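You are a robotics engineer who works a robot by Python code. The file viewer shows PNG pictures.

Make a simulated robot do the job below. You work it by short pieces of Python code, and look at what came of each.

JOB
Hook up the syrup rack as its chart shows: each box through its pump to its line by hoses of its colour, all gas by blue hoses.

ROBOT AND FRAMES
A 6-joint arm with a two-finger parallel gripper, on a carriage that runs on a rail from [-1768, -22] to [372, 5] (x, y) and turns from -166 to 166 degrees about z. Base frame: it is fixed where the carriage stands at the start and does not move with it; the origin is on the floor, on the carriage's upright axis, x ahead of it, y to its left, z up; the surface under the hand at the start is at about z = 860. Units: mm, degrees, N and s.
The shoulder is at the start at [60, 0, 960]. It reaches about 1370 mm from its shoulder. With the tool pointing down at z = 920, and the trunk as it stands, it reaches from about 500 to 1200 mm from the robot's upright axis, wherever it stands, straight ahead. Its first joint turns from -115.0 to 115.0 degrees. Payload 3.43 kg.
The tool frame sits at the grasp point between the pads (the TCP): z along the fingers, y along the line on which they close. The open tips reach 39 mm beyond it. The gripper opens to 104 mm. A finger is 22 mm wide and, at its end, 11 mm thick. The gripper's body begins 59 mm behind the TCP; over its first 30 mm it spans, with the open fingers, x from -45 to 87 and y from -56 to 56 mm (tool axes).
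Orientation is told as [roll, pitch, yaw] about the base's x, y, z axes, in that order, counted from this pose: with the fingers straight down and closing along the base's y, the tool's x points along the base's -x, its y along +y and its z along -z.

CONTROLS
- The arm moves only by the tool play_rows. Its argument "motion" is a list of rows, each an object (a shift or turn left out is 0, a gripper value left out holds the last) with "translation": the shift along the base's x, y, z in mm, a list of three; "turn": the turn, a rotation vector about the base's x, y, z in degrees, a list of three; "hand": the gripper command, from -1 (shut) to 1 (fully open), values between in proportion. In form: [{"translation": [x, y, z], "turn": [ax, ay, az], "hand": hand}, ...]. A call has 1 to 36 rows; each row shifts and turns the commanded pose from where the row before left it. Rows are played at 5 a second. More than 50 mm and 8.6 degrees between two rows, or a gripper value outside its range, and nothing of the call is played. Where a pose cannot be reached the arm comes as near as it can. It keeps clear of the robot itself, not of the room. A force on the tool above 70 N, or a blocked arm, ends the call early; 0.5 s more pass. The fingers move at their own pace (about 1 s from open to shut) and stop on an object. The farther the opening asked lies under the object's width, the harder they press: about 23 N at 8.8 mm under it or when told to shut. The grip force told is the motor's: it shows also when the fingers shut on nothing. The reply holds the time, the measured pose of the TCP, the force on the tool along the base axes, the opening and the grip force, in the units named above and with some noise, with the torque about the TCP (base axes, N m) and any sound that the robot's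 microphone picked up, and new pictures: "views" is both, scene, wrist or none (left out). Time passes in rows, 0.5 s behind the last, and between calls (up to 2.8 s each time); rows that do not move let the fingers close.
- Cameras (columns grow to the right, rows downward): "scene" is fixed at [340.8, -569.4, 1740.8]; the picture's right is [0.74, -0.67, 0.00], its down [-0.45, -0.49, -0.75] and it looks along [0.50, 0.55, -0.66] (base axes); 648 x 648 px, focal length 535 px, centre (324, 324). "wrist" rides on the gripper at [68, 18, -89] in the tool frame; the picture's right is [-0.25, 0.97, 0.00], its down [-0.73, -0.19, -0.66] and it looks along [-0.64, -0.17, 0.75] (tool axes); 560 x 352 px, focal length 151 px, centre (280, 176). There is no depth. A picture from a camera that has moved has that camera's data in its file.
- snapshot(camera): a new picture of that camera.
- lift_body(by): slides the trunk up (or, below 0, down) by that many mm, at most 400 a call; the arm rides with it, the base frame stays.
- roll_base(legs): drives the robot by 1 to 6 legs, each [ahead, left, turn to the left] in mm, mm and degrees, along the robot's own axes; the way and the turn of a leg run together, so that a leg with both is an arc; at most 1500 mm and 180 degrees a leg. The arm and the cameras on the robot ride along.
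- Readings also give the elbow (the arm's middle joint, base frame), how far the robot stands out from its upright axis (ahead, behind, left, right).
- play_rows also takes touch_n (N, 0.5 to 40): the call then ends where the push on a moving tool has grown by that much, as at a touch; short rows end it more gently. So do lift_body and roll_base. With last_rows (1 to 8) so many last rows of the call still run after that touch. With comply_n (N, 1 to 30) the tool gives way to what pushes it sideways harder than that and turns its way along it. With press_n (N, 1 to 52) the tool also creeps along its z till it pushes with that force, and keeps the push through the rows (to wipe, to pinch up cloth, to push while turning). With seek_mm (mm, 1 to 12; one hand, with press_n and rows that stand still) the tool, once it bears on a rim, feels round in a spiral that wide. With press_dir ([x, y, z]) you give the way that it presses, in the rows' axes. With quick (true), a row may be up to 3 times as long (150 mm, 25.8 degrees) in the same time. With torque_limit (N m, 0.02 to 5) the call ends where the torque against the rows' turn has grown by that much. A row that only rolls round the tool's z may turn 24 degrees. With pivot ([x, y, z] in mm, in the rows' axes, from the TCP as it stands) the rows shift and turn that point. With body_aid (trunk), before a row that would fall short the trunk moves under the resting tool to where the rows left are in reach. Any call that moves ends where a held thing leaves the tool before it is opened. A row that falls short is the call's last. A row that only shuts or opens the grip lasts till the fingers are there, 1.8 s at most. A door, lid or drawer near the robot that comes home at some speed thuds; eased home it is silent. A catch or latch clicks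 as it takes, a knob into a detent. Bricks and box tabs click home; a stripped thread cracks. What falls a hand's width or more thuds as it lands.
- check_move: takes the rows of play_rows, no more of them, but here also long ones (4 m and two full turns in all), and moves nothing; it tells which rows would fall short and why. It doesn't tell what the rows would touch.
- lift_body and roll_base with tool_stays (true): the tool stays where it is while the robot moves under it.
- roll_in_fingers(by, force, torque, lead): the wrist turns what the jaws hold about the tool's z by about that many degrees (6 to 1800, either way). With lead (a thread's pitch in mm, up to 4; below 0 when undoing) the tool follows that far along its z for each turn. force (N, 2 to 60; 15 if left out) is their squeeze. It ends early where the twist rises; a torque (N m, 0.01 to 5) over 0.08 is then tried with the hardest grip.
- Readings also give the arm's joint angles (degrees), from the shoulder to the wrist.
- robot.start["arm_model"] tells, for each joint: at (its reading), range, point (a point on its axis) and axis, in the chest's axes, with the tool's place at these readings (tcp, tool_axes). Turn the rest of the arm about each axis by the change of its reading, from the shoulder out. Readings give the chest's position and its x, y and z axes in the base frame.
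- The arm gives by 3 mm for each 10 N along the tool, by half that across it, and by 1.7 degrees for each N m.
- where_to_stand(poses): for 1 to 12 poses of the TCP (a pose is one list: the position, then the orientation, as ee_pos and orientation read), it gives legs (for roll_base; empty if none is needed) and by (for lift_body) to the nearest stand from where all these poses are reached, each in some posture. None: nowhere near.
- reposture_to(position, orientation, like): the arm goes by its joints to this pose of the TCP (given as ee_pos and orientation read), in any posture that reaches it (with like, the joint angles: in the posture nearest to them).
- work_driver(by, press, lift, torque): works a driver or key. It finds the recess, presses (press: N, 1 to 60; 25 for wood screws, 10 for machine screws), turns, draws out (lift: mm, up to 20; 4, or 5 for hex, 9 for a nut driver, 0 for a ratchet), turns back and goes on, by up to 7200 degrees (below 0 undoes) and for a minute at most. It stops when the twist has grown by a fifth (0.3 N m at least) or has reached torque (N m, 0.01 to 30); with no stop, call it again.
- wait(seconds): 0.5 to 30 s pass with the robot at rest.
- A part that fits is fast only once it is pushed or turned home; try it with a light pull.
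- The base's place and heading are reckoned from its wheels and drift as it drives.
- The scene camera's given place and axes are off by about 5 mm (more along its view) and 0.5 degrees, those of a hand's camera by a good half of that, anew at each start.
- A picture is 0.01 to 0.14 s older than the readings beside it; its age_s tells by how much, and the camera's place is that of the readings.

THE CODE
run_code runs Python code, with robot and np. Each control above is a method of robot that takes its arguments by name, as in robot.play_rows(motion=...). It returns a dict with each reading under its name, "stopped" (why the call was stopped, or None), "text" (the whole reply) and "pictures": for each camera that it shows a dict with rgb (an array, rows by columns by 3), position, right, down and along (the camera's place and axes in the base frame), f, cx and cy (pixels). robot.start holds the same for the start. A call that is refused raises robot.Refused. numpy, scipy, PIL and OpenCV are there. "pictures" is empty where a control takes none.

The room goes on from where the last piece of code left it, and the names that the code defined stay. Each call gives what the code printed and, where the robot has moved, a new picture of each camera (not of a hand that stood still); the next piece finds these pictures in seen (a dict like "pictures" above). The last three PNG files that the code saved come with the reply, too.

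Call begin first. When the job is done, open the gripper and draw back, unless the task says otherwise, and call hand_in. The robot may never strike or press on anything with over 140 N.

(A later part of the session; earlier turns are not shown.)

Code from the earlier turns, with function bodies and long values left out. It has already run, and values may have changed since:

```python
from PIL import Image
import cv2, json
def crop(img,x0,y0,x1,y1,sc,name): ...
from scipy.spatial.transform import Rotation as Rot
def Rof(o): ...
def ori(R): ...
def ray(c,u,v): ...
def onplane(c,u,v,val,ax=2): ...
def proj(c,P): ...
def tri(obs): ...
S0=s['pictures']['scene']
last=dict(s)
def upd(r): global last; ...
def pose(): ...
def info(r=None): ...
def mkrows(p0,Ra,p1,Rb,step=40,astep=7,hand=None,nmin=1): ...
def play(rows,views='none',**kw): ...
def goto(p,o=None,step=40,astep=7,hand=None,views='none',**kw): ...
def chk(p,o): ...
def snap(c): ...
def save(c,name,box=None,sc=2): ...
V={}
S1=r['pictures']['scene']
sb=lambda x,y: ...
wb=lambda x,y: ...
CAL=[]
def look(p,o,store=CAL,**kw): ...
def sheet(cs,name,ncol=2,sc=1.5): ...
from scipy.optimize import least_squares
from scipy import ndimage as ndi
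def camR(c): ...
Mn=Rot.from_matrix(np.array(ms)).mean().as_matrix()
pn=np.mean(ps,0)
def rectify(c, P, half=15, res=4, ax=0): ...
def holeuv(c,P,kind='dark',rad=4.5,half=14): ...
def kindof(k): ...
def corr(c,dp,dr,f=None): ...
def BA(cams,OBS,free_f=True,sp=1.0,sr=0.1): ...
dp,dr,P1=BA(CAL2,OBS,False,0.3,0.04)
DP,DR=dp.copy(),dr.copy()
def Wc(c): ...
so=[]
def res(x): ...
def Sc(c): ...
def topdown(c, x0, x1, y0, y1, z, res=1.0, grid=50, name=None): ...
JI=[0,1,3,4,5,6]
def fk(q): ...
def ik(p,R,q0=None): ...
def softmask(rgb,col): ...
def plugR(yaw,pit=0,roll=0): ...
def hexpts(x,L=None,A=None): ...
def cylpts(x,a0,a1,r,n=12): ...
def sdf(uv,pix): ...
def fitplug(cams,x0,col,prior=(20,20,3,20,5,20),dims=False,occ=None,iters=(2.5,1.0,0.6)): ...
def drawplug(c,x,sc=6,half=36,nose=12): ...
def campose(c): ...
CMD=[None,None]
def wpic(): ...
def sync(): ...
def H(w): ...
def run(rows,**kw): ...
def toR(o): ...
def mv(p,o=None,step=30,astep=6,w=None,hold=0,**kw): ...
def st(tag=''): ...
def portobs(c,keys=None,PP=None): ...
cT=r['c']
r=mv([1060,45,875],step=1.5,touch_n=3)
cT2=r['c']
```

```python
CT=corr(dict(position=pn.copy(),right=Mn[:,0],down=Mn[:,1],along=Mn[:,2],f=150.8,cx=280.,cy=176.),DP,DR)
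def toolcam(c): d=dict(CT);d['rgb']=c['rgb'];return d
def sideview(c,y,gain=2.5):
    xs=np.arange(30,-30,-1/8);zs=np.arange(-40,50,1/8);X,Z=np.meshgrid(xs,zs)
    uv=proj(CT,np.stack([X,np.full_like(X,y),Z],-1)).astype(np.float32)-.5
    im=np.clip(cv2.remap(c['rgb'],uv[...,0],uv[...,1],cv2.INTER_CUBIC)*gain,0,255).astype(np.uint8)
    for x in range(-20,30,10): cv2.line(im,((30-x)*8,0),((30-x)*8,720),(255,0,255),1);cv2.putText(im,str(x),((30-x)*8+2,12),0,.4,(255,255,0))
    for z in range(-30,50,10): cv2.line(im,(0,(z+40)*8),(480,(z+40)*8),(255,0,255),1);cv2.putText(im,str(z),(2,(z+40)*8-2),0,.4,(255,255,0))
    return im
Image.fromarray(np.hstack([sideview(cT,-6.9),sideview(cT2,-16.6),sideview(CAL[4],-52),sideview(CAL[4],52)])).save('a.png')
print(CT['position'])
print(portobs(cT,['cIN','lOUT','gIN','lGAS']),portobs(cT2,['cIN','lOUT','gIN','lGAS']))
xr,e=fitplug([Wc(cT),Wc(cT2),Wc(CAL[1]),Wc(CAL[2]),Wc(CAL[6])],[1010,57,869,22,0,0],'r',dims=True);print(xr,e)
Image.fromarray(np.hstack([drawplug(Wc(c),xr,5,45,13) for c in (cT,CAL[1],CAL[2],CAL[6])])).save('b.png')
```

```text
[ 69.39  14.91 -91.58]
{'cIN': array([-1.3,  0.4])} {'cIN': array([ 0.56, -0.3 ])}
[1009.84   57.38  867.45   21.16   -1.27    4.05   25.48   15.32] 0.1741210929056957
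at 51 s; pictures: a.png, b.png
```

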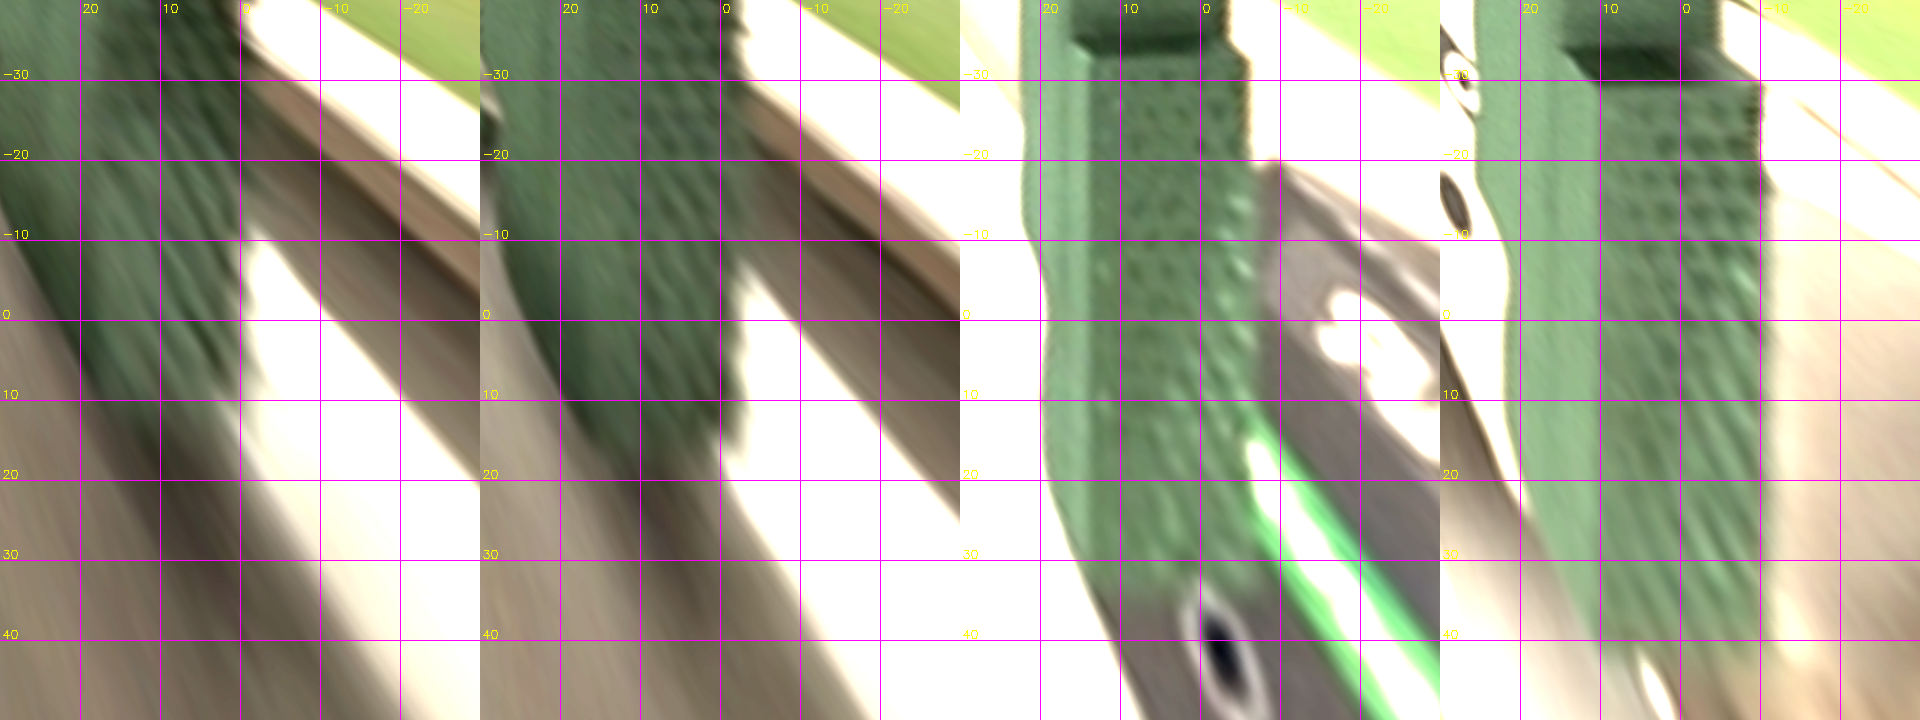

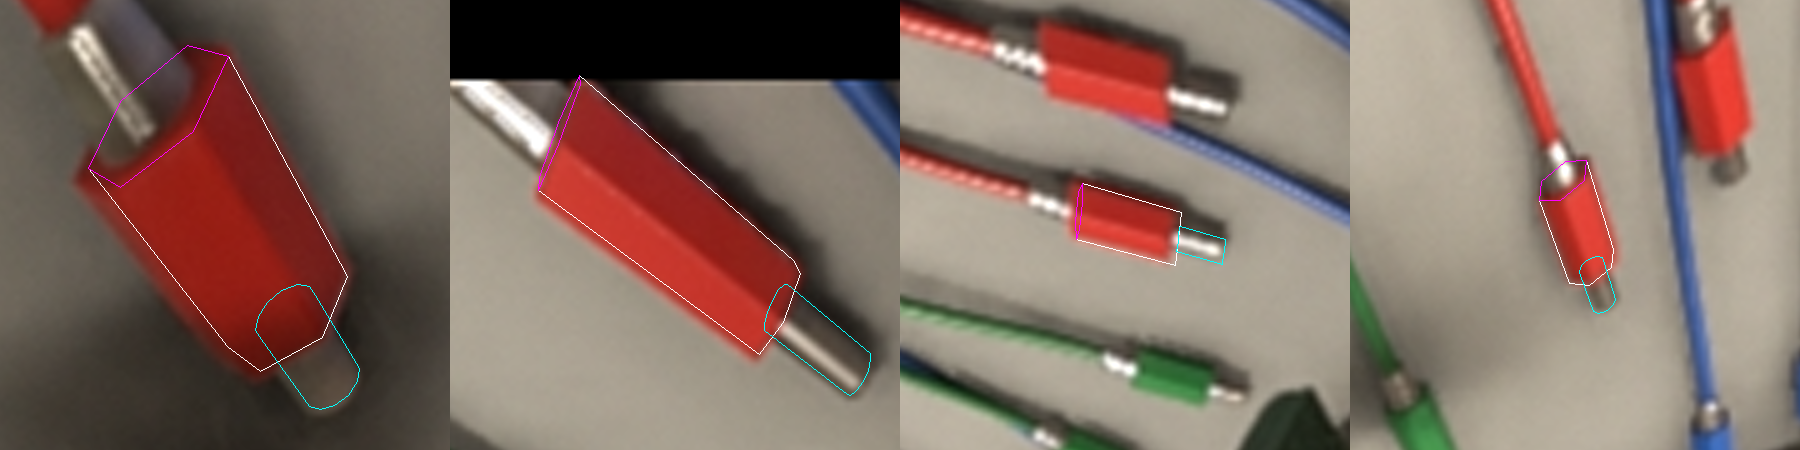

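```python
mv([1040,45,960],[0,-20,0],w=104,hold=1)
ex=[]
for p,o in [([1050,100,960],[0,-20,0]),([1050,-20,950],[0,-25,25]),([1050,-60,960],[0,-25,-25]),([1055,-150,950],[15,-20,0]),([1055,-230,950],[0,-20,0]),([1040,-230,960],[0,-35,0]),([1050,-120,1000],[0,-5,0]),([1050,-250,1000],[0,-20,0])]:
    ex.append(mv(p,o,hold=1)['c']);st()
CAL3=CAL+[V['a'],cT,cT2]+ex
OBS=[]
for i,c in enumerate(CAL3):
    for k in P1:
        if k=='Bg': continue
        kd,rad=kindof(k);cc=Wc(c)
        if (P1[k]-cc['position'])@cc['along']<20: continue
        uv,q=holeuv(cc,P1[k],kd,rad,12)
        if uv is not None and q>(0.9 if kd=='dark' else 0.75) and 3<uv[0]<557 and 3<uv[1]<349: OBS.append((i,k,uv,q))
print(len(OBS))
def BA2(cams,OBS,sp=.7,sr=.06,sy=0.4):
    names=sorted({o[1] for o in OBS});n=len(names);m=len(cams)
    def unpack(x): return x[:3],x[3:6],x[6:6+3*n].reshape(n,3),x[6+3*n:].reshape(m,6)
    by=[[(names.index(k),uv) for j,k,uv,q in OBS if j==i] for i in range(m)]
    def res(x):
        dp,dr,PP,E=unpack(x);out=[]
        for i,c in enumerate(cams):
            if by[i]: out.append(((proj(corr(c,dp+E[i,:3],dr+E[i,3:]),PP[[a for a,b in by[i]]])-np.array([b for a,b in by[i]]))/0.08).ravel())
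        return np.r_[np.concatenate(out),dp/3,dr/0.4,((pn+Mn@dp)[1]-16.8)/sy,(E[:,:3]/sp).ravel(),(E[:,3:]/sr).ravel()]
    x0=np.r_[DP,DR,np.array([P1[k] for k in names]).ravel(),np.zeros(6*m)]
    o=least_squares(res,x0,loss='soft_l1',f_scale=2,x_scale='jac')
    dp,dr,PP,E=unpack(o.x);sd=np.sqrt(np.diag(np.linalg.inv(o.jac.T@o.jac)))
    print('dp',dp,'dr',dr,'cam in tool',pn+Mn@dp,'sd',sd[:6],'rms px',np.sqrt(np.mean(o.fun[:2*len(OBS)]**2))*0.08,'E',E.std(0))
    return dp,dr,dict(zip(names,PP)),E
BA2(CAL3,OBS,sy=100)
dp,dr,P2,E=BA2(CAL3,OBS)
for k in P2: print(k,P2[k])
CF=[corr(c,dp+E[i,:3],dr+E[i,3:]) for i,c in enumerate(CAL3)]
```

```text
t 53.2 tcp [1051.34   97.96  959.47] ori [ -0.11 -20.    -0.1 ] err [ 1.34 -2.04 -0.53] F [1.0, 0.1, 0.7] w 103.7 gf 0.0 J [-6.2, 46.0, 0.0, 81.5, -4.1, 32.7, 9.4] []
 t 54.8 tcp [1050.06  -19.23  950.76] ori [  0.12 -24.82  24.87] err [0.06 0.77 0.76] F [0.4, -0.6, -0.5] w 103.7 gf 0.1 J [3.6, 45.9, 0.0, 84.1, 23.8, 30.1, -47.1] []
 t 56.9 tcp [1049.69  -59.11  960.01] ori [  0.33 -24.71 -25.32] err [-0.31  0.89  0.01] F [0.3, -0.2, -0.5] w 103.7 gf 0.0 J [1.4, 45.3, 0.0, 84.1, -19.7, 29.1, 39.3] []
 t 58.7 tcp [1056.74 -150.15  948.2 ] ori [ 15.2  -19.82   0.01] err [ 1.74 -0.15 -1.8 ] F [0.4, -0.7, -0.2] w 103.7 gf 0.0 J [12.6, 48.8, 0.0, 77.3, 29.5, 41.6, -35.6] []
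 t 60.0 tcp [1056.52 -230.89  951.43] ori [ -0.07 -19.98  -0.11] err [ 1.52 -0.89  1.43] F [-0.5, 0.3, 0.5] w 103.7 gf 0.0 J [14.0, 48.6, 0.0, 76.6, 7.9, 35.7, -19.6] []
 t 61.0 tcp [1040.32 -231.08  958.76] ori [  0.13 -35.03  -0.15] err [ 0.32 -1.08 -1.24] F [-0.1, 0.6, 0.0] w 103.7 gf 0.1 J [15.0, 44.9, 0.0, 88.2, 34.1, 15.4, -45.4] []
 t 62.7 tcp [1050.85 -122.21  999.27] ori [-0.09 -5.   -0.13] err [ 0.85 -2.21 -0.73] F [-0.3, -0.7, -0.5] w 103.7 gf 0.0 J [7.1, 48.6, 0.0, 68.3, 0.6, 58.2, -7.3] []
 t 64.3 tcp [1050.56 -251.93  999.01] ori [ -0.   -20.1   -0.07] err [ 0.56 -1.93 -0.99] F [0.6, -0.6, 0.0] w 103.7 gf 0.0 J [15.4, 46.6, 0.0, 74.6, 8.2, 39.8, -20.9] []
155
dp [-1.68  1.17 -2.21] dr [-0.16  0.34 -0.06] cam in tool [ 69.18  16.62 -91.28] sd [0.77 0.85 0.71 0.06 0.06 0.06] rms px 0.03176529200367435 E [0.39 0.49 0.55 0.02 0.03 0.04]
dp [-1.55  1.14 -2.23] dr [-0.16  0.34 -0.06] cam in tool [ 69.18  16.76 -91.28] sd [0.39 0.84 0.7  0.06 0.06 0.06] rms px 0.03175837785778638 E [0.39 0.48 0.55 0.02 0.03 0.04]
Lc [1117.07 -316.41  918.46]
Lg [1117.8  -360.5   918.24]
Ll [1116.62 -272.5   918.42]
Mc [1163.57  -36.22 1073.37]
Mg [1162.85   23.76 1073.38]
Min [1164.48 -116.21 1073.32]
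Ml [1162.59   83.85 1073.36]
Sup [1167.48 -351.   1073.24]
cGAS [1111.41  138.11  918.49]
cIN [1110.97  180.16  918.44]
cOUT [1112.     96.13  918.49]
gGAS [1114.83 -141.6   918.44]
gIN [1114.35  -99.66  918.46]
gOUT [1115.44 -183.54  918.43]
lGAS [1113.07   -1.78  918.51]
lIN [1112.61   40.16  918.52]
lOUT [1113.7   -43.71  918.47]
at 64 s; pictures: scene, wrist
```

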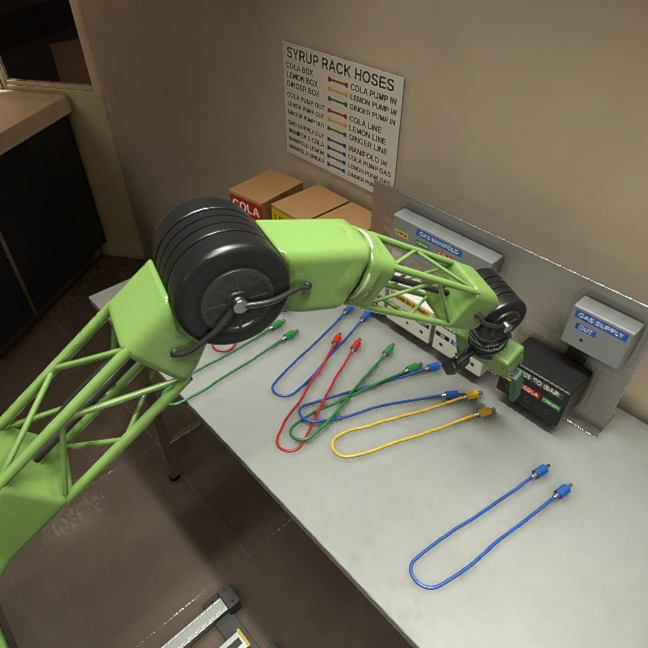

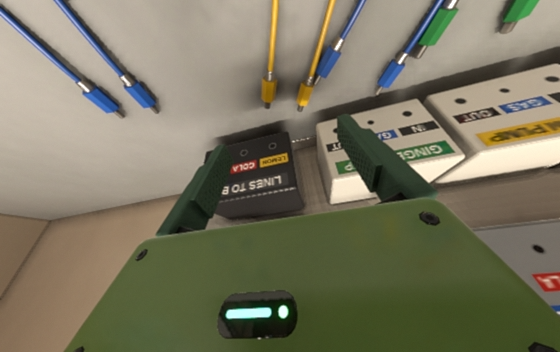

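```python
DP,DR=dp.copy(),dr.copy();P1.update(P2)
CT=corr(dict(position=pn.copy(),right=Mn[:,0],down=Mn[:,1],along=Mn[:,2],f=150.8,cx=280.,cy=176.),DP,DR)
so2=[(k,uv) for k,uv in so]
o=least_squares(lambda x:np.r_[np.concatenate([(proj(corr(S0,x[:3],x[3:]),P1[k])-uv)/0.2 for k,uv in so2]),x[:3]/6,x[3:]/0.5],np.zeros(6),loss='soft_l1');SX=o.x
print(CAL[4]['rgb'][60,230],CAL[4]['rgb'][150,60],cT['rgb'][100,330])
def chroma(rgb,col):
    f=rgb.astype(np.float32);r,g,b=f[...,0],f[...,1],f[...,2]
    return {'b':b-0.86*r,'r':r-1.07*g,'g':g-0.95*r,'y':0.5*(r*0.86+g*0.91)-b}[col]
_soft0=softmask
def softmask(rgb,col):
    m=_soft0(rgb,col);c=chroma(rgb,col)
    core=(m>0.6)&(c>12)
    if col=='y': core&=(rgb[...,1]>0.58*rgb[...,0].astype(float))&(m>0.8)
    if col=='r': core&=(rgb[...,1]<0.5*rgb[...,0].astype(float))
    if col=='b': core&=(rgb[...,2]>1.15*rgb[...,1].astype(float))
    if col=='g': core&=(rgb[...,1]>1.35*rgb[...,2].astype(float))
    it=cv2.erode(core.astype(np.uint8),np.ones((3,3),np.uint8))>0
    if not it.any(): return m*0
    d,idx=ndi.distance_transform_edt(~it,return_indices=True)
    a=np.clip(c/np.maximum(c[idx[0],idx[1]],10),0,1);a[it]=1;a[d>4.5]=0
    return a
def vis(c,x,mg=12):
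    if (x[:3]-c['position'])@c['along']<30: return False
    uv=proj(c,hexpts(np.array(x[:6],float)))
    return (uv.min(0)>3).all() and uv[:,0].max()<556 and uv[:,1].max()<(140 if 200<uv[:,0].mean()<400 else 190) and np.linalg.norm(x[:3]-c['position'])<270
PLG=dict(y4=[1068,-260,869,-22,0,0],y3=[1087,-215,869,-22,0,0],b7=[1029,-412,869,-8,0,0],r4=[1010,58,869,21,0,0],g3=[1056,-4,869,18,0,0],b3=[1091,165,869,16,0,0],b4=[1102,119,869,15,0,0],b5=[1090,-108,869,-20,0,0],g4=[1057,-80,869,-13,0,0],b6=[1056,-185,869,-33,0,0])
ims=[]
for k,x0 in PLG.items():
    x0=np.array(x0,float);cs=[c for c in CF if vis(c,x0)]
    x,e=fitplug(cs,x0,k[0],dims=True);print(k,len(cs),x,round(e,3));PLG[k]=x[:6]
    cs=sorted(cs,key=lambda c:np.linalg.norm(c['position']-x[:3]))[:2]
    ims.append(np.vstack([drawplug(c,x,5,32,13) for c in cs]))
Image.fromarray(np.vstack([np.hstack(ims[:5]),np.hstack(ims[5:])])).save('a.png')
```

```text
[148 139 125] [201 190 173] [71 65 58]
y4 7 [1070.15 -261.08  866.81  -22.75    3.24   -2.91   21.14   14.8 ] 0.116
y3 7 [1089.84 -216.12  867.58  -22.62    1.34   -0.17   18.89   14.88] 0.13
b7 3 [1029.   -413.79  868.46   -8.08   -0.15    7.04   24.83   14.3 ] 0.084
r4 5 [1009.6    59.44  867.3    21.82   -0.21    0.35   25.72   15.77] 0.085
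g3 7 [1053.7    -2.59  868.21   13.81   -0.19   -2.98   24.2    14.83] 0.097
b3 5 [1092.11  168.25  868.34   12.3     0.71   -3.09   22.35   14.9 ] 0.136
b4 3 [1106.1   120.16  867.17   14.14    8.41   -2.29   21.42   15.25] 0.089
b5 9 [1092.12 -106.41  868.64  -20.23   -0.75   -0.2    24.49   14.44] 0.097
g4 11 [1053.62  -78.43  869.57  -12.9     0.23   22.18   23.48   15.4 ] 0.155
b6 9 [1056.5  -185.94  868.26  -34.36    0.43   -1.19   23.97   15.09] 0.124
at 64 s; pictures: a.png
```

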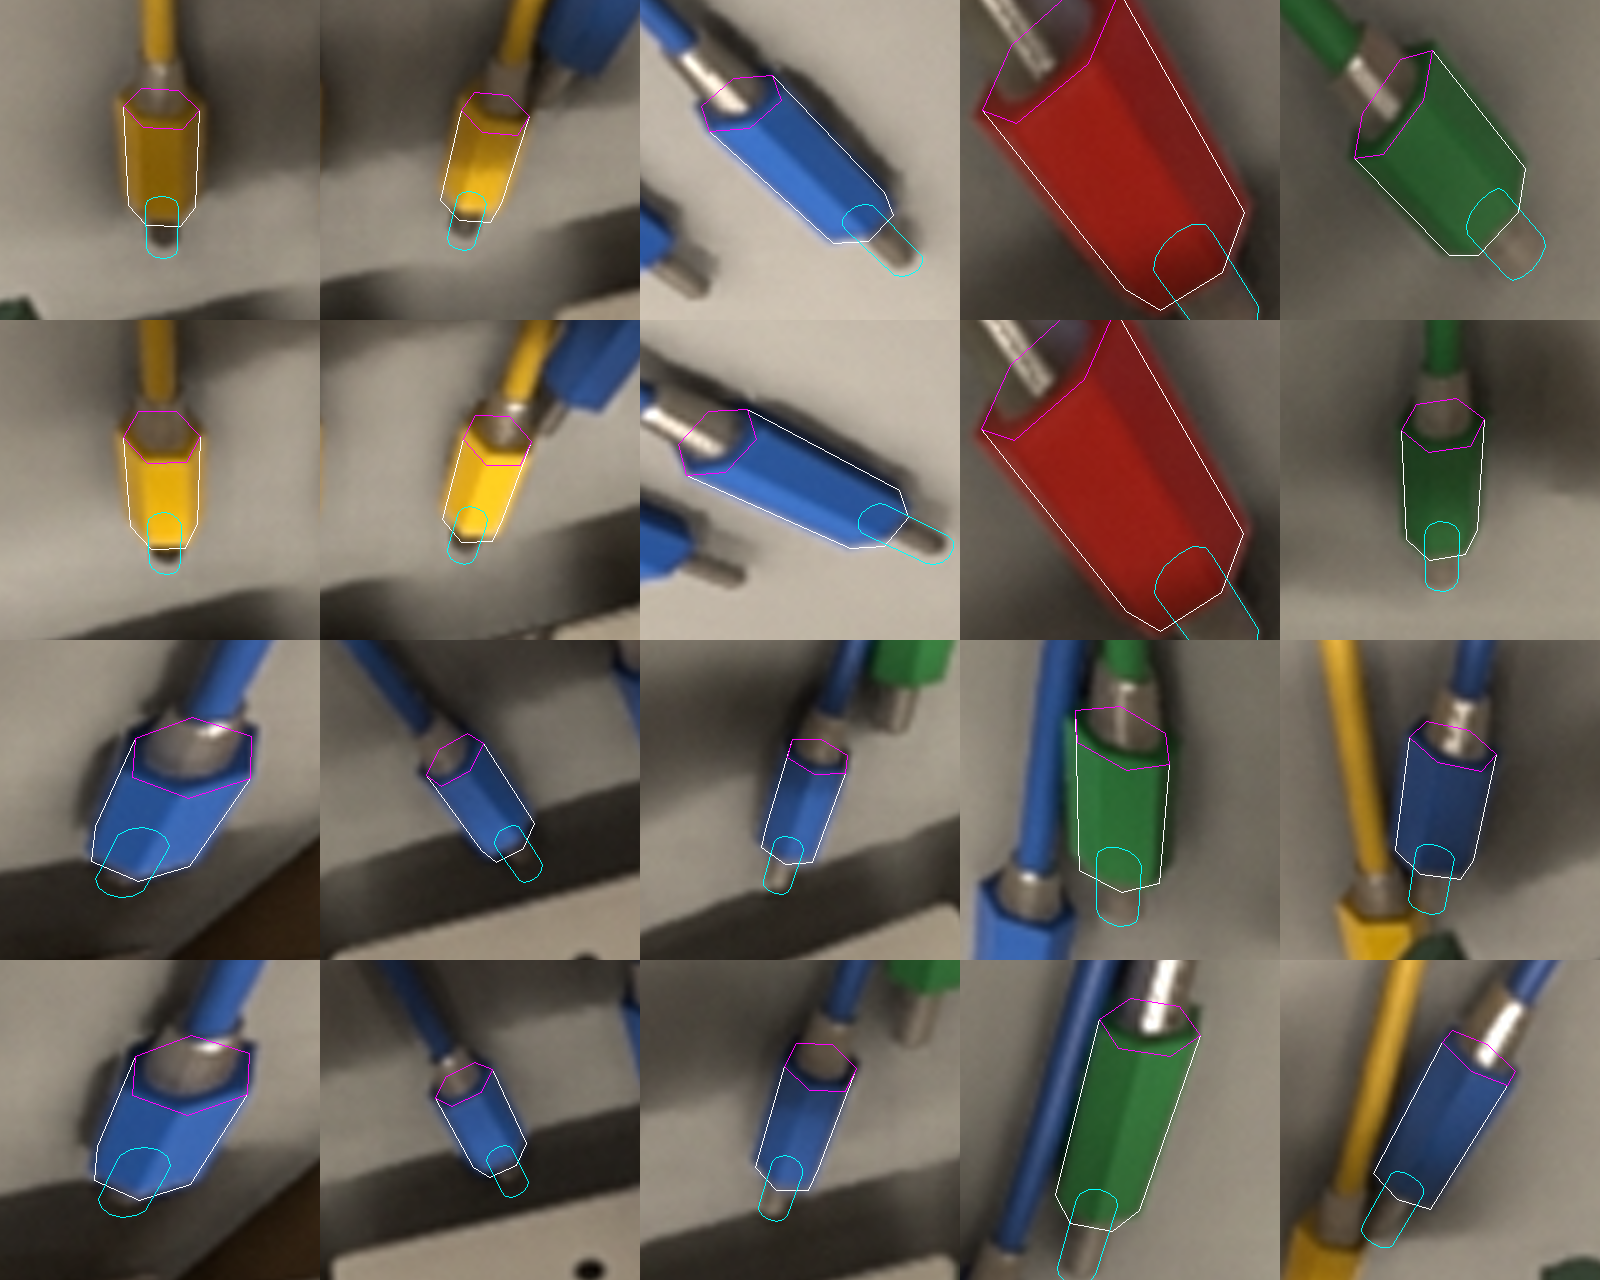

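```python
from scipy.special import ndtr
PL,PA=26.,15.
def fitplug(cams,x0,col,prior=(20,20,3,20,5,20),dims=False,occ=None,iters=(2.5,1.2,0.8,0.8),xp=None):
    x=np.array(x0,float);x0=x.copy() if xp is None else np.array(xp,float)
    if dims: x=np.r_[x,PL,PA]
    Ms=[softmask(c['rgb'],col) for c in cams]
    for sg in iters:
        data=[]
        for ci,(c,M) in enumerate(zip(cams,Ms)):
            uv=proj(c,hexpts(x[:6],*x[6:]));m=2+2.5*sg
            u0,v0=np.maximum(np.floor(uv.min(0)-m),0).astype(int);u1,v1=np.minimum(np.ceil(uv.max(0)+m),M.shape[::-1]).astype(int)
            if u1<=u0 or v1<=v0: continue
            U,Vv=np.meshgrid(np.arange(u0,u1),np.arange(v0,v1));pix=np.stack([U.ravel()+.5,Vv.ravel()+.5],1)
            keep=(sdf(uv,pix)<m)
            if sg<2: keep&=(sdf(proj(c,cylpts(x[:6],-PL/2-12,-PL/2,7)),pix)>1.0)&(sdf(uv,pix)>-m)
            keep&=(sdf(proj(c,cylpts(x[:6],-PL/2-40,-PL/2-8,4.5)),pix)>1.0)
            if occ is not None: keep&=~occ[ci][v0:v1,u0:u1].ravel()
            Mb=cv2.GaussianBlur(M,(0,0),np.sqrt(max(sg**2-0.8**2,1e-4)))
            data.append((c,pix[keep],Mb[v0:v1,u0:u1].ravel()[keep]))
        def res(x):
            out=[(ndtr(-sdf(proj(c,hexpts(x[:6],*x[6:])),pix)/sg)-m)/0.15 for c,pix,m in data]
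            return np.concatenate(out)
        def res2(x):
            e=res(x); e=np.sign(e)*np.sqrt(2*(np.sqrt(1+e*e)-1))
            return np.r_[e,3*(x[:6]-x0)/np.array(prior)]
        o=least_squares(res2,x,x_scale=np.r_[1,1,1,3,3,5,[1]*(len(x)-6)]);x=o.x
    return x,np.sqrt(np.mean(res(x)**2))*0.15
ims=[]
for k,x0 in PLG.items():
    x0=np.array(x0,float);x0[2]=868;x0[4]=0;cs=[c for c in CF if vis(c,x0)]
    x,e=fitplug(cs,x0,k[0],dims=True);print(k,len(cs),x,round(e,3),end=' | ')
    x,e=fitplug(cs,x0,k[0]);print(x,round(e,3));PLG[k]=x[:6]
    cs=sorted(cs,key=lambda c:np.linalg.norm(c['position']-x[:3]))[:2]
    ims.append(np.vstack([drawplug(c,x,5,32,12) for c in cs]))
Image.fromarray(np.vstack([np.hstack(ims[:5]),np.hstack(ims[5:])])).save('a.png')
```

```text
y4 7 [1069.86 -260.98  866.92  -22.62    2.31   -3.22   21.6    14.75] 0.104 | [1068.31 -260.34  866.68  -23.02   -2.45  -13.49] 0.114
y3 7 [1089.18 -215.88  867.63  -22.29    0.49   -1.06   20.16   14.9 ] 0.095 | [1086.43 -214.82  867.77  -21.93   -0.9    -3.49] 0.118
b7 3 [1028.83 -413.86  868.35   -8.31   -0.31    6.6    25.3    14.37] 0.071 | [1028.6  -414.35  867.93  -10.57   -1.65  -13.91] 0.082
r4 4 [1009.64   59.44  867.18   21.86    0.04   -1.25   25.94   15.69] 0.075 | [1009.75   59.66  867.23   21.71    0.59   -9.17] 0.102
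g3 7 [1053.25   -2.7   868.19   13.73   -0.38   -2.78   25.12   14.84] 0.084 | [1052.86   -2.81  868.15   13.75   -0.72   -3.11] 0.087
b3 5 [1091.44  168.1   868.27   12.72    1.08   -5.61   24.04   14.78] 0.129 | [1090.74  167.78  868.33   14.66   -0.89   -3.05] 0.142
b4 3 [1105.26  119.97  867.22   13.79    6.12   -1.67   22.97   15.29] 0.062 | [1104.81  119.84  866.76   13.18    1.93  -22.53] 0.079
b5 7 [1091.87 -106.23  868.4   -20.83   -0.02    0.11   25.05   14.67] 0.082 | [1091.25 -106.1   868.5   -19.61   -1.26    4.4 ] 0.089
g4 12 [1053.52  -78.29  869.45  -13.8     0.81   22.49   23.94   15.34] 0.163 | [1052.7   -78.04  869.47  -13.89    1.1    22.16] 0.167
b6 9 [1055.96 -185.57  868.19  -34.46   -0.05   -2.18   25.42   15.04] 0.123 | [1055.77 -185.43  868.19  -34.55   -0.26   -2.34] 0.124
at 64 s; pictures: a.png
```

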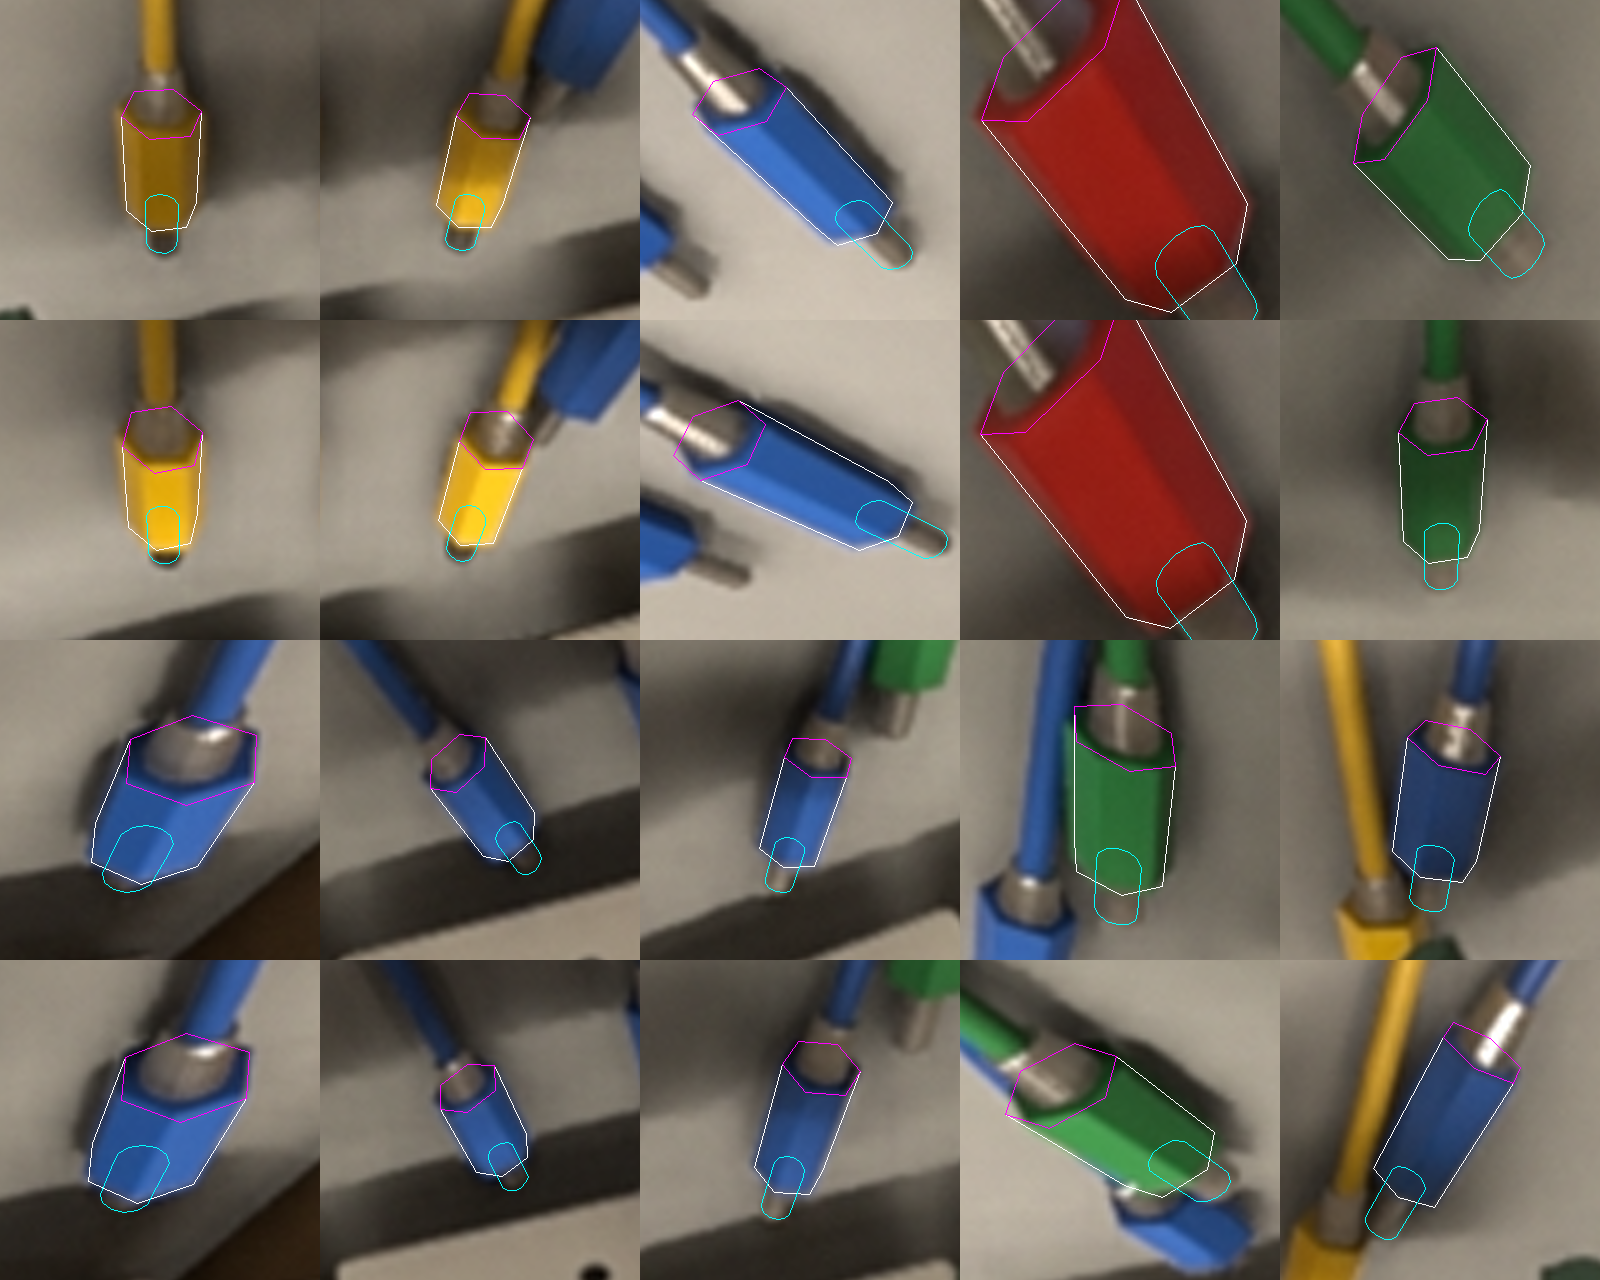

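```python
ZP=868.1;NOSE=13.
VAR=[1.0];USED=set()
def camat(p,R,rgb):
    return dict(position=p+R@CT['position'],right=R@CT['right'],down=R@CT['down'],along=R@CT['along'],f=150.8,cx=280.,cy=176.,rgb=rgb,tcp=p.copy(),R=R.copy())
def run(rows,free=True,pnp=True,**kw):
    r=None
    for i in range(0,len(rows),36):
        ch=rows[i:i+36]
        r=upd(robot.play_rows(motion=ch,views='wrist',**kw))
        c=r['pictures']['wrist']; tp,tR=campose(c); meas=(tp+np.array(r['ee_pos']))/2
        dist=0
        for w in ch:
            t=np.array(w.get('translation',[0,0,0]),float);a=np.array(w.get('turn',[0,0,0]),float)
            CMD[0]=CMD[0]+t;CMD[1]=Rot.from_rotvec(a,degrees=True).as_matrix()@CMD[1];dist+=np.linalg.norm(t)+3*np.linalg.norm(a)
        VAR[0]+=(0.1+0.004*dist)**2
        r['dev']=meas-CMD[0]
        if r['stopped']:
            print('STOPPED',r['stopped'][:110]); CMD[:]=[meas,tR];VAR[0]=0.5; r['c']=camat(meas,tR,c['rgb']);break
        if free:
            if np.linalg.norm(r['dev'])>4: print('!! off by',r['dev']); VAR[0]=100
            K=VAR[0]/(VAR[0]+0.35) if dist>0 else 0
            CMD[0]=CMD[0]+K*r['dev'];VAR[0]*=(1-K);CMD[1]=tR
            r['c']=camat(CMD[0],tR,c['rgb'])
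            if pnp: pnpfix(r)
        else: r['c']=camat(meas,tR,c['rgb'])
    return r
def pnpfix(r):
    c=r['c'];ob=[]
    for k in P1:
        if k in USED or k[0]=='B' or (P1[k]-c['position'])@c['along']<20 or np.linalg.norm(P1[k]-c['position'])>300: continue
        uv0=proj(c,P1[k])
        if not(6<uv0[0]<554 and 6<uv0[1]<346): continue
        kd,rad=kindof(k);uv,q=holeuv(c,P1[k],kd,rad,12.5)
        if uv is not None and q>(0.92 if kd=='dark' else 0.78): ob.append((k,uv))
    r['ports']=[k for k,_ in ob]
    if not ob: return
    def res(x):
        cc=corr(camat(CMD[0]+x[:3],c['R'],None),np.zeros(3),x[3:])
        return np.r_[np.concatenate([(proj(cc,P1[k])-uv)/0.12 for k,uv in ob]),x[:3]/np.sqrt(VAR[0]+0.05),x[3:]/0.05]
    o=least_squares(res,np.zeros(6),loss='soft_l1',f_scale=2)
    CMD[0]=CMD[0]+o.x[:3];VAR[0]*=0.6;r['pnp']=o.x[:3]
    r['c']=corr(camat(CMD[0],c['R'],c['rgb']),np.zeros(3),o.x[3:])
def sounds(r): return [l for l in r['text'].split('\n') if any(w in l.lower() for w in('sound','heard','click','thud'))]
def st(tag=''):
    r=last;c=r.get('c')
    print(tag,'t',r['clock'],'tcp',c['tcp'],'ori',ori(c['R']),'dev',r['dev'],'pnp',r.get('pnp'),'F',r['wrist_force'],'w',r['grip_width'],'gf',r['grasp_force'],'J',[int(j) for j in np.array(r['joint angles'])[JI]],sounds(r) or '')
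def grasppose(x,th):
    t=np.radians(th);front=11*np.cos(t)+22.5*np.sin(t)
    ahead=front+2.5-PL/2
    drop=25.6+(22.7*np.cos(t)+10*np.sin(t))-(22.7*np.cos(np.radians(20))+10*np.sin(np.radians(20)))
    a=np.radians(x[3]);d=np.array([np.cos(a),np.sin(a),0])
    p=x[:3]-ahead*d; p[2]=x[2]+(860.7+drop+1.9-ZP)
    return p,Rof([0,-th,x[3]])
def seeplug(x,col,cams=None,prior=(10,10,0.15,15,0.5,3),z=None):
    x0=np.array(x,float)
    if z is None: x0[2]=ZP;x0[4:]=0
    xx,e=fitplug(cams or [last['c']],x0,col,prior=prior);return xx,e
def hover(x,col,th=16,h=40,w=30):
    x=np.array(x,float)
    p,R=grasppose(x,th)
    mv(p+[0,0,h],R,w=w,hold=1);x,e=seeplug(x,col);print('fit',x,round(e,3))
    return x
def up(z):
    if CMD[0][2]<z-1: mv([CMD[0][0],CMD[0][1],z])
sync();VAR[0]=1
x=hover(PLG['y4'],'y',h=60);st();i1=drawplug(last['c'],x)
x=hover(x,'y',h=22);st();i2=drawplug(last['c'],x)
Image.fromarray(np.hstack([i1,i2])).save('a.png')
```

```text
fit [1066.41 -259.51  868.09  -24.23   -0.06   -0.  ] 0.104
 t 65.6 tcp [1063.98 -257.49  946.89] ori [ -0.12 -15.93 -23.11] dev [0.4  1.23 0.25] pnp [ 1.13 -0.58  0.08] F [0.6, -0.3, 0.1] w 29.6 gf 0.1 J [13, 50, 71, -3, 42, 11] 
fit [1066.95 -259.96  868.06  -22.91   -0.1     5.36] 0.159
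 t 66.6 tcp [1062.47 -257.34  910.1 ] ori [ -0.14 -15.9  -24.06] dev [ 1.64 -1.06 -0.48] pnp [1.12 0.02 0.28] F [-0.3, 0.6, -0.6] w 29.6 gf 0.0 J [13, 52, 73, -4, 39, 13]
at 67 s; pictures: scene, wrist, a.png
```

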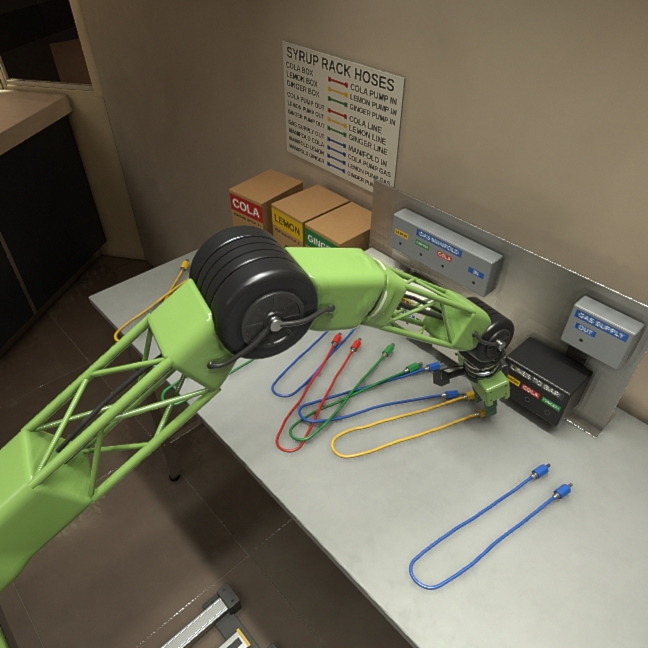

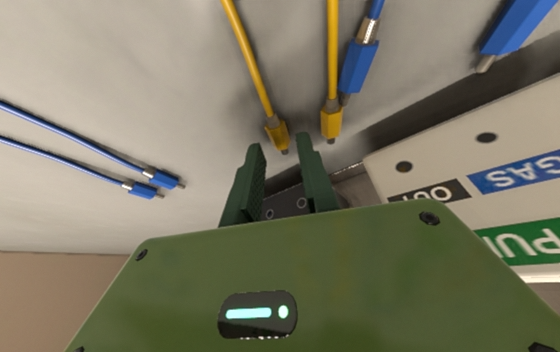

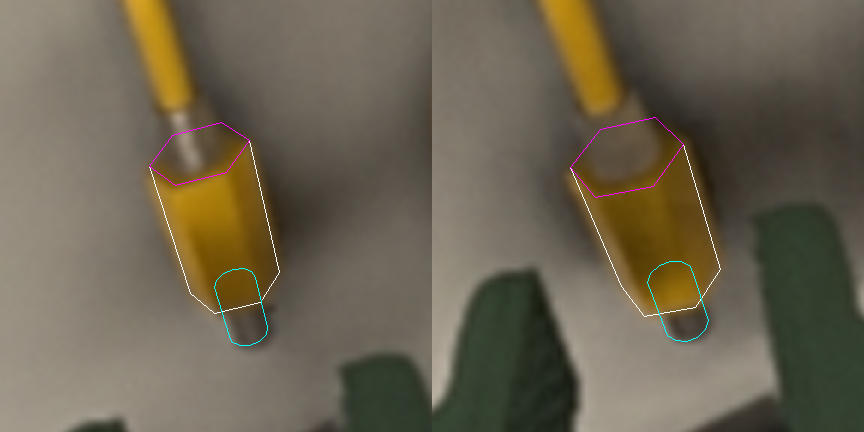

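```python
c=Sc(S0);p0=np.array([810,39.7,1388.3]);R=Rof([0,0,0])
sc_=7;box=(205,40,345,210)
im=np.array(Image.fromarray(S0['rgb'][box[1]:box[3],box[0]:box[2]]).resize((140*sc_,170*sc_),Image.LANCZOS))
def drawbox(im,c,p0,R,xs,ys,zs,col,box,sc_):
    import itertools
    P=np.array(list(itertools.product(xs,ys,zs)),float);uv=((proj(c,p0+P@R.T)-box[:2])*sc_).astype(int)
    for i in range(8):
        for j in range(i):
            if bin(i^j).count('1')==1: cv2.line(im,tuple(map(int,uv[i])),tuple(map(int,uv[j])),col,1)
drawbox(im,c,p0,R,(-45,45),(-56,56),(-59,-89),(255,0,255),box,sc_)
drawbox(im,c,p0,R,(-30,30),(-56,56),(-59,-120),(0,255,255),box,sc_)
Image.fromarray(im).save('a.png')
# front view of rack from scene cam
def frontview(c,x,y0,y1,z0,z1,res=2,grid=20,name=None):
    Y,Z=np.meshgrid(np.arange(y1,y0,-1/res),np.arange(z1,z0,-1/res));uv=proj(c,np.stack([np.full_like(Y,x),Y,Z],-1)).astype(np.float32)-.5
    im=cv2.remap(c['rgb'],uv[...,0],uv[...,1],cv2.INTER_CUBIC);ov=im.copy()
    for z in range(int(np.ceil(z0/grid)*grid),z1,grid): j=int((z1-z)*res);cv2.line(ov,(0,j),(im.shape[1],j),(0,255,255),1)
    for y in range(int(np.ceil(y0/grid)*grid),y1,grid): i=int((y1-y)*res);cv2.line(ov,(i,0),(i,im.shape[0]),(0,255,255),1)
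    im=cv2.addWeighted(im,.8,ov,.2,0)
    for z in range(int(np.ceil(z0/grid)*grid),z1,grid): cv2.putText(im,str(z),(2,int((z1-z)*res)-2),0,.35,(255,0,255))
    for y in range(int(np.ceil(y0/grid)*grid),y1,grid): cv2.putText(im,str(y),(int((y1-y)*res)+1,10),0,.35,(255,0,255))
    if name: Image.fromarray(im).save(name)
    return im
frontview(Sc(S1),1113,-420,480,850,1060,2,20,'b.png');
```

```text
at 67 s; pictures: a.png, b.png
```

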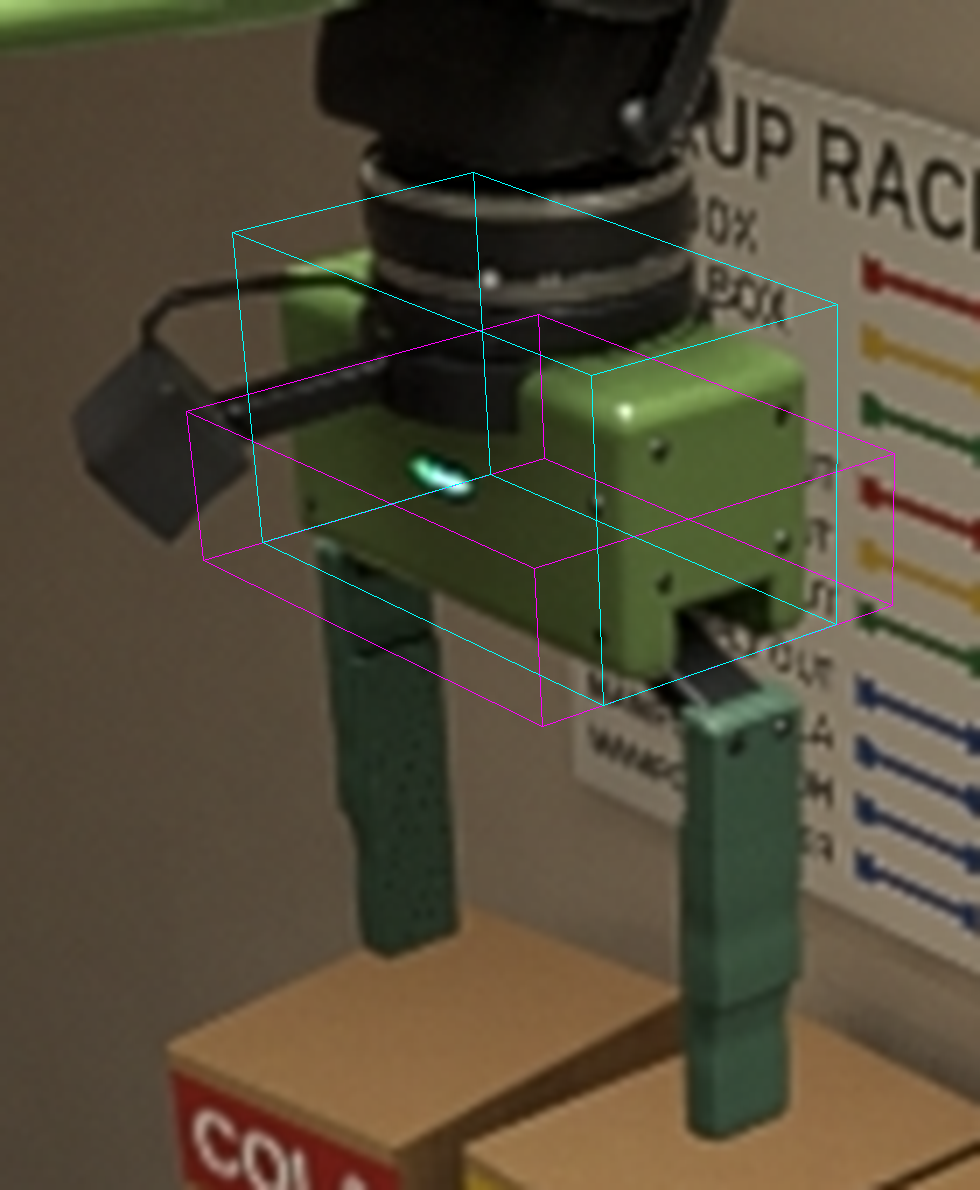

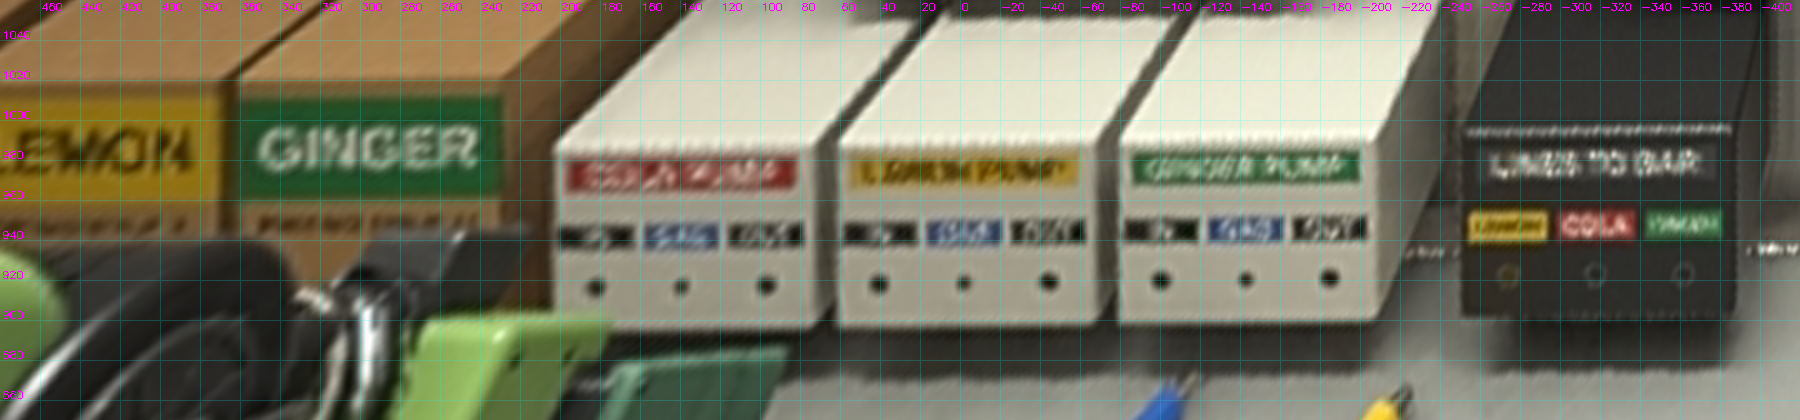

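```python
def grip(x,th=16,lift=50,w=30):
    p,R=grasppose(x,th)
    r=mv(p+[0,0,(w-16)*0.13],R,step=5,touch_n=5);st('down')
    c0=r['c']
    run([dict(hand=H(19))]+[dict(translation=[0,0,-(w-16)*0.13])],free=False)
    r=run([dict(hand=-1),{},{}],free=False);st('shut')
    c1=r['c']
    G=dict(p=p,R=R,x=x.copy(),th=th)
    r=mv(CMD[0]+[0,0,lift],step=10,hold=1);st('lift')
    return G,c0,c1,r['c']
def intool(x,p,R):
    return R.T@(x[:3]-p)
def levelcam(c,th):
    # camera in a frame at TCP where the tool has orientation [0,-th,0]
    return camat(np.zeros(3),Rof([0,-th,0]),c['rgb'])
x[3]=-22.7
G,c0,c1,c2=grip(x)
print(x[:3]-G['p'])
Image.fromarray(np.hstack([cv2.resize(c['rgb'][100:200,230:330],None,fx=6,fy=6,interpolation=cv2.INTER_CUBIC) for c in (c0,c1,c2)])).save('a.png')
```

```text
down t 68.1 tcp [1059.82 -256.07  888.56] ori [  0.2  -16.07 -22.82] dev [-2.77  0.75 -1.23] pnp [-0.62  1.27 -0.93] F [0.1, -0.5, 0.1] w 29.6 gf 0.1 J [13, 52, 74, -3, 36, 11] 
shut t 70.1 tcp [1058.41 -255.07  887.14] ori [  0.26 -16.11 -22.77] dev [-1.41  1.01  0.41] pnp None F [0.5, -0.8, 0.0] w 18.5 gf 23.0 J [13, 53, 74, -3, 36, 11] 
lift t 71.5 tcp [1059.27 -257.56  937.86] ori [  0.33 -16.08 -22.8 ] dev [-1.72 -0.81  2.22] pnp [ 0.   -1.22  0.41] F [-1.2, 0.1, -0.2] w 18.5 gf 22.6 J [14, 50, 72, -3, 40, 11] 
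[  5.79  -2.42 -19.93]
at 72 s; pictures: scene, wrist, a.png
```

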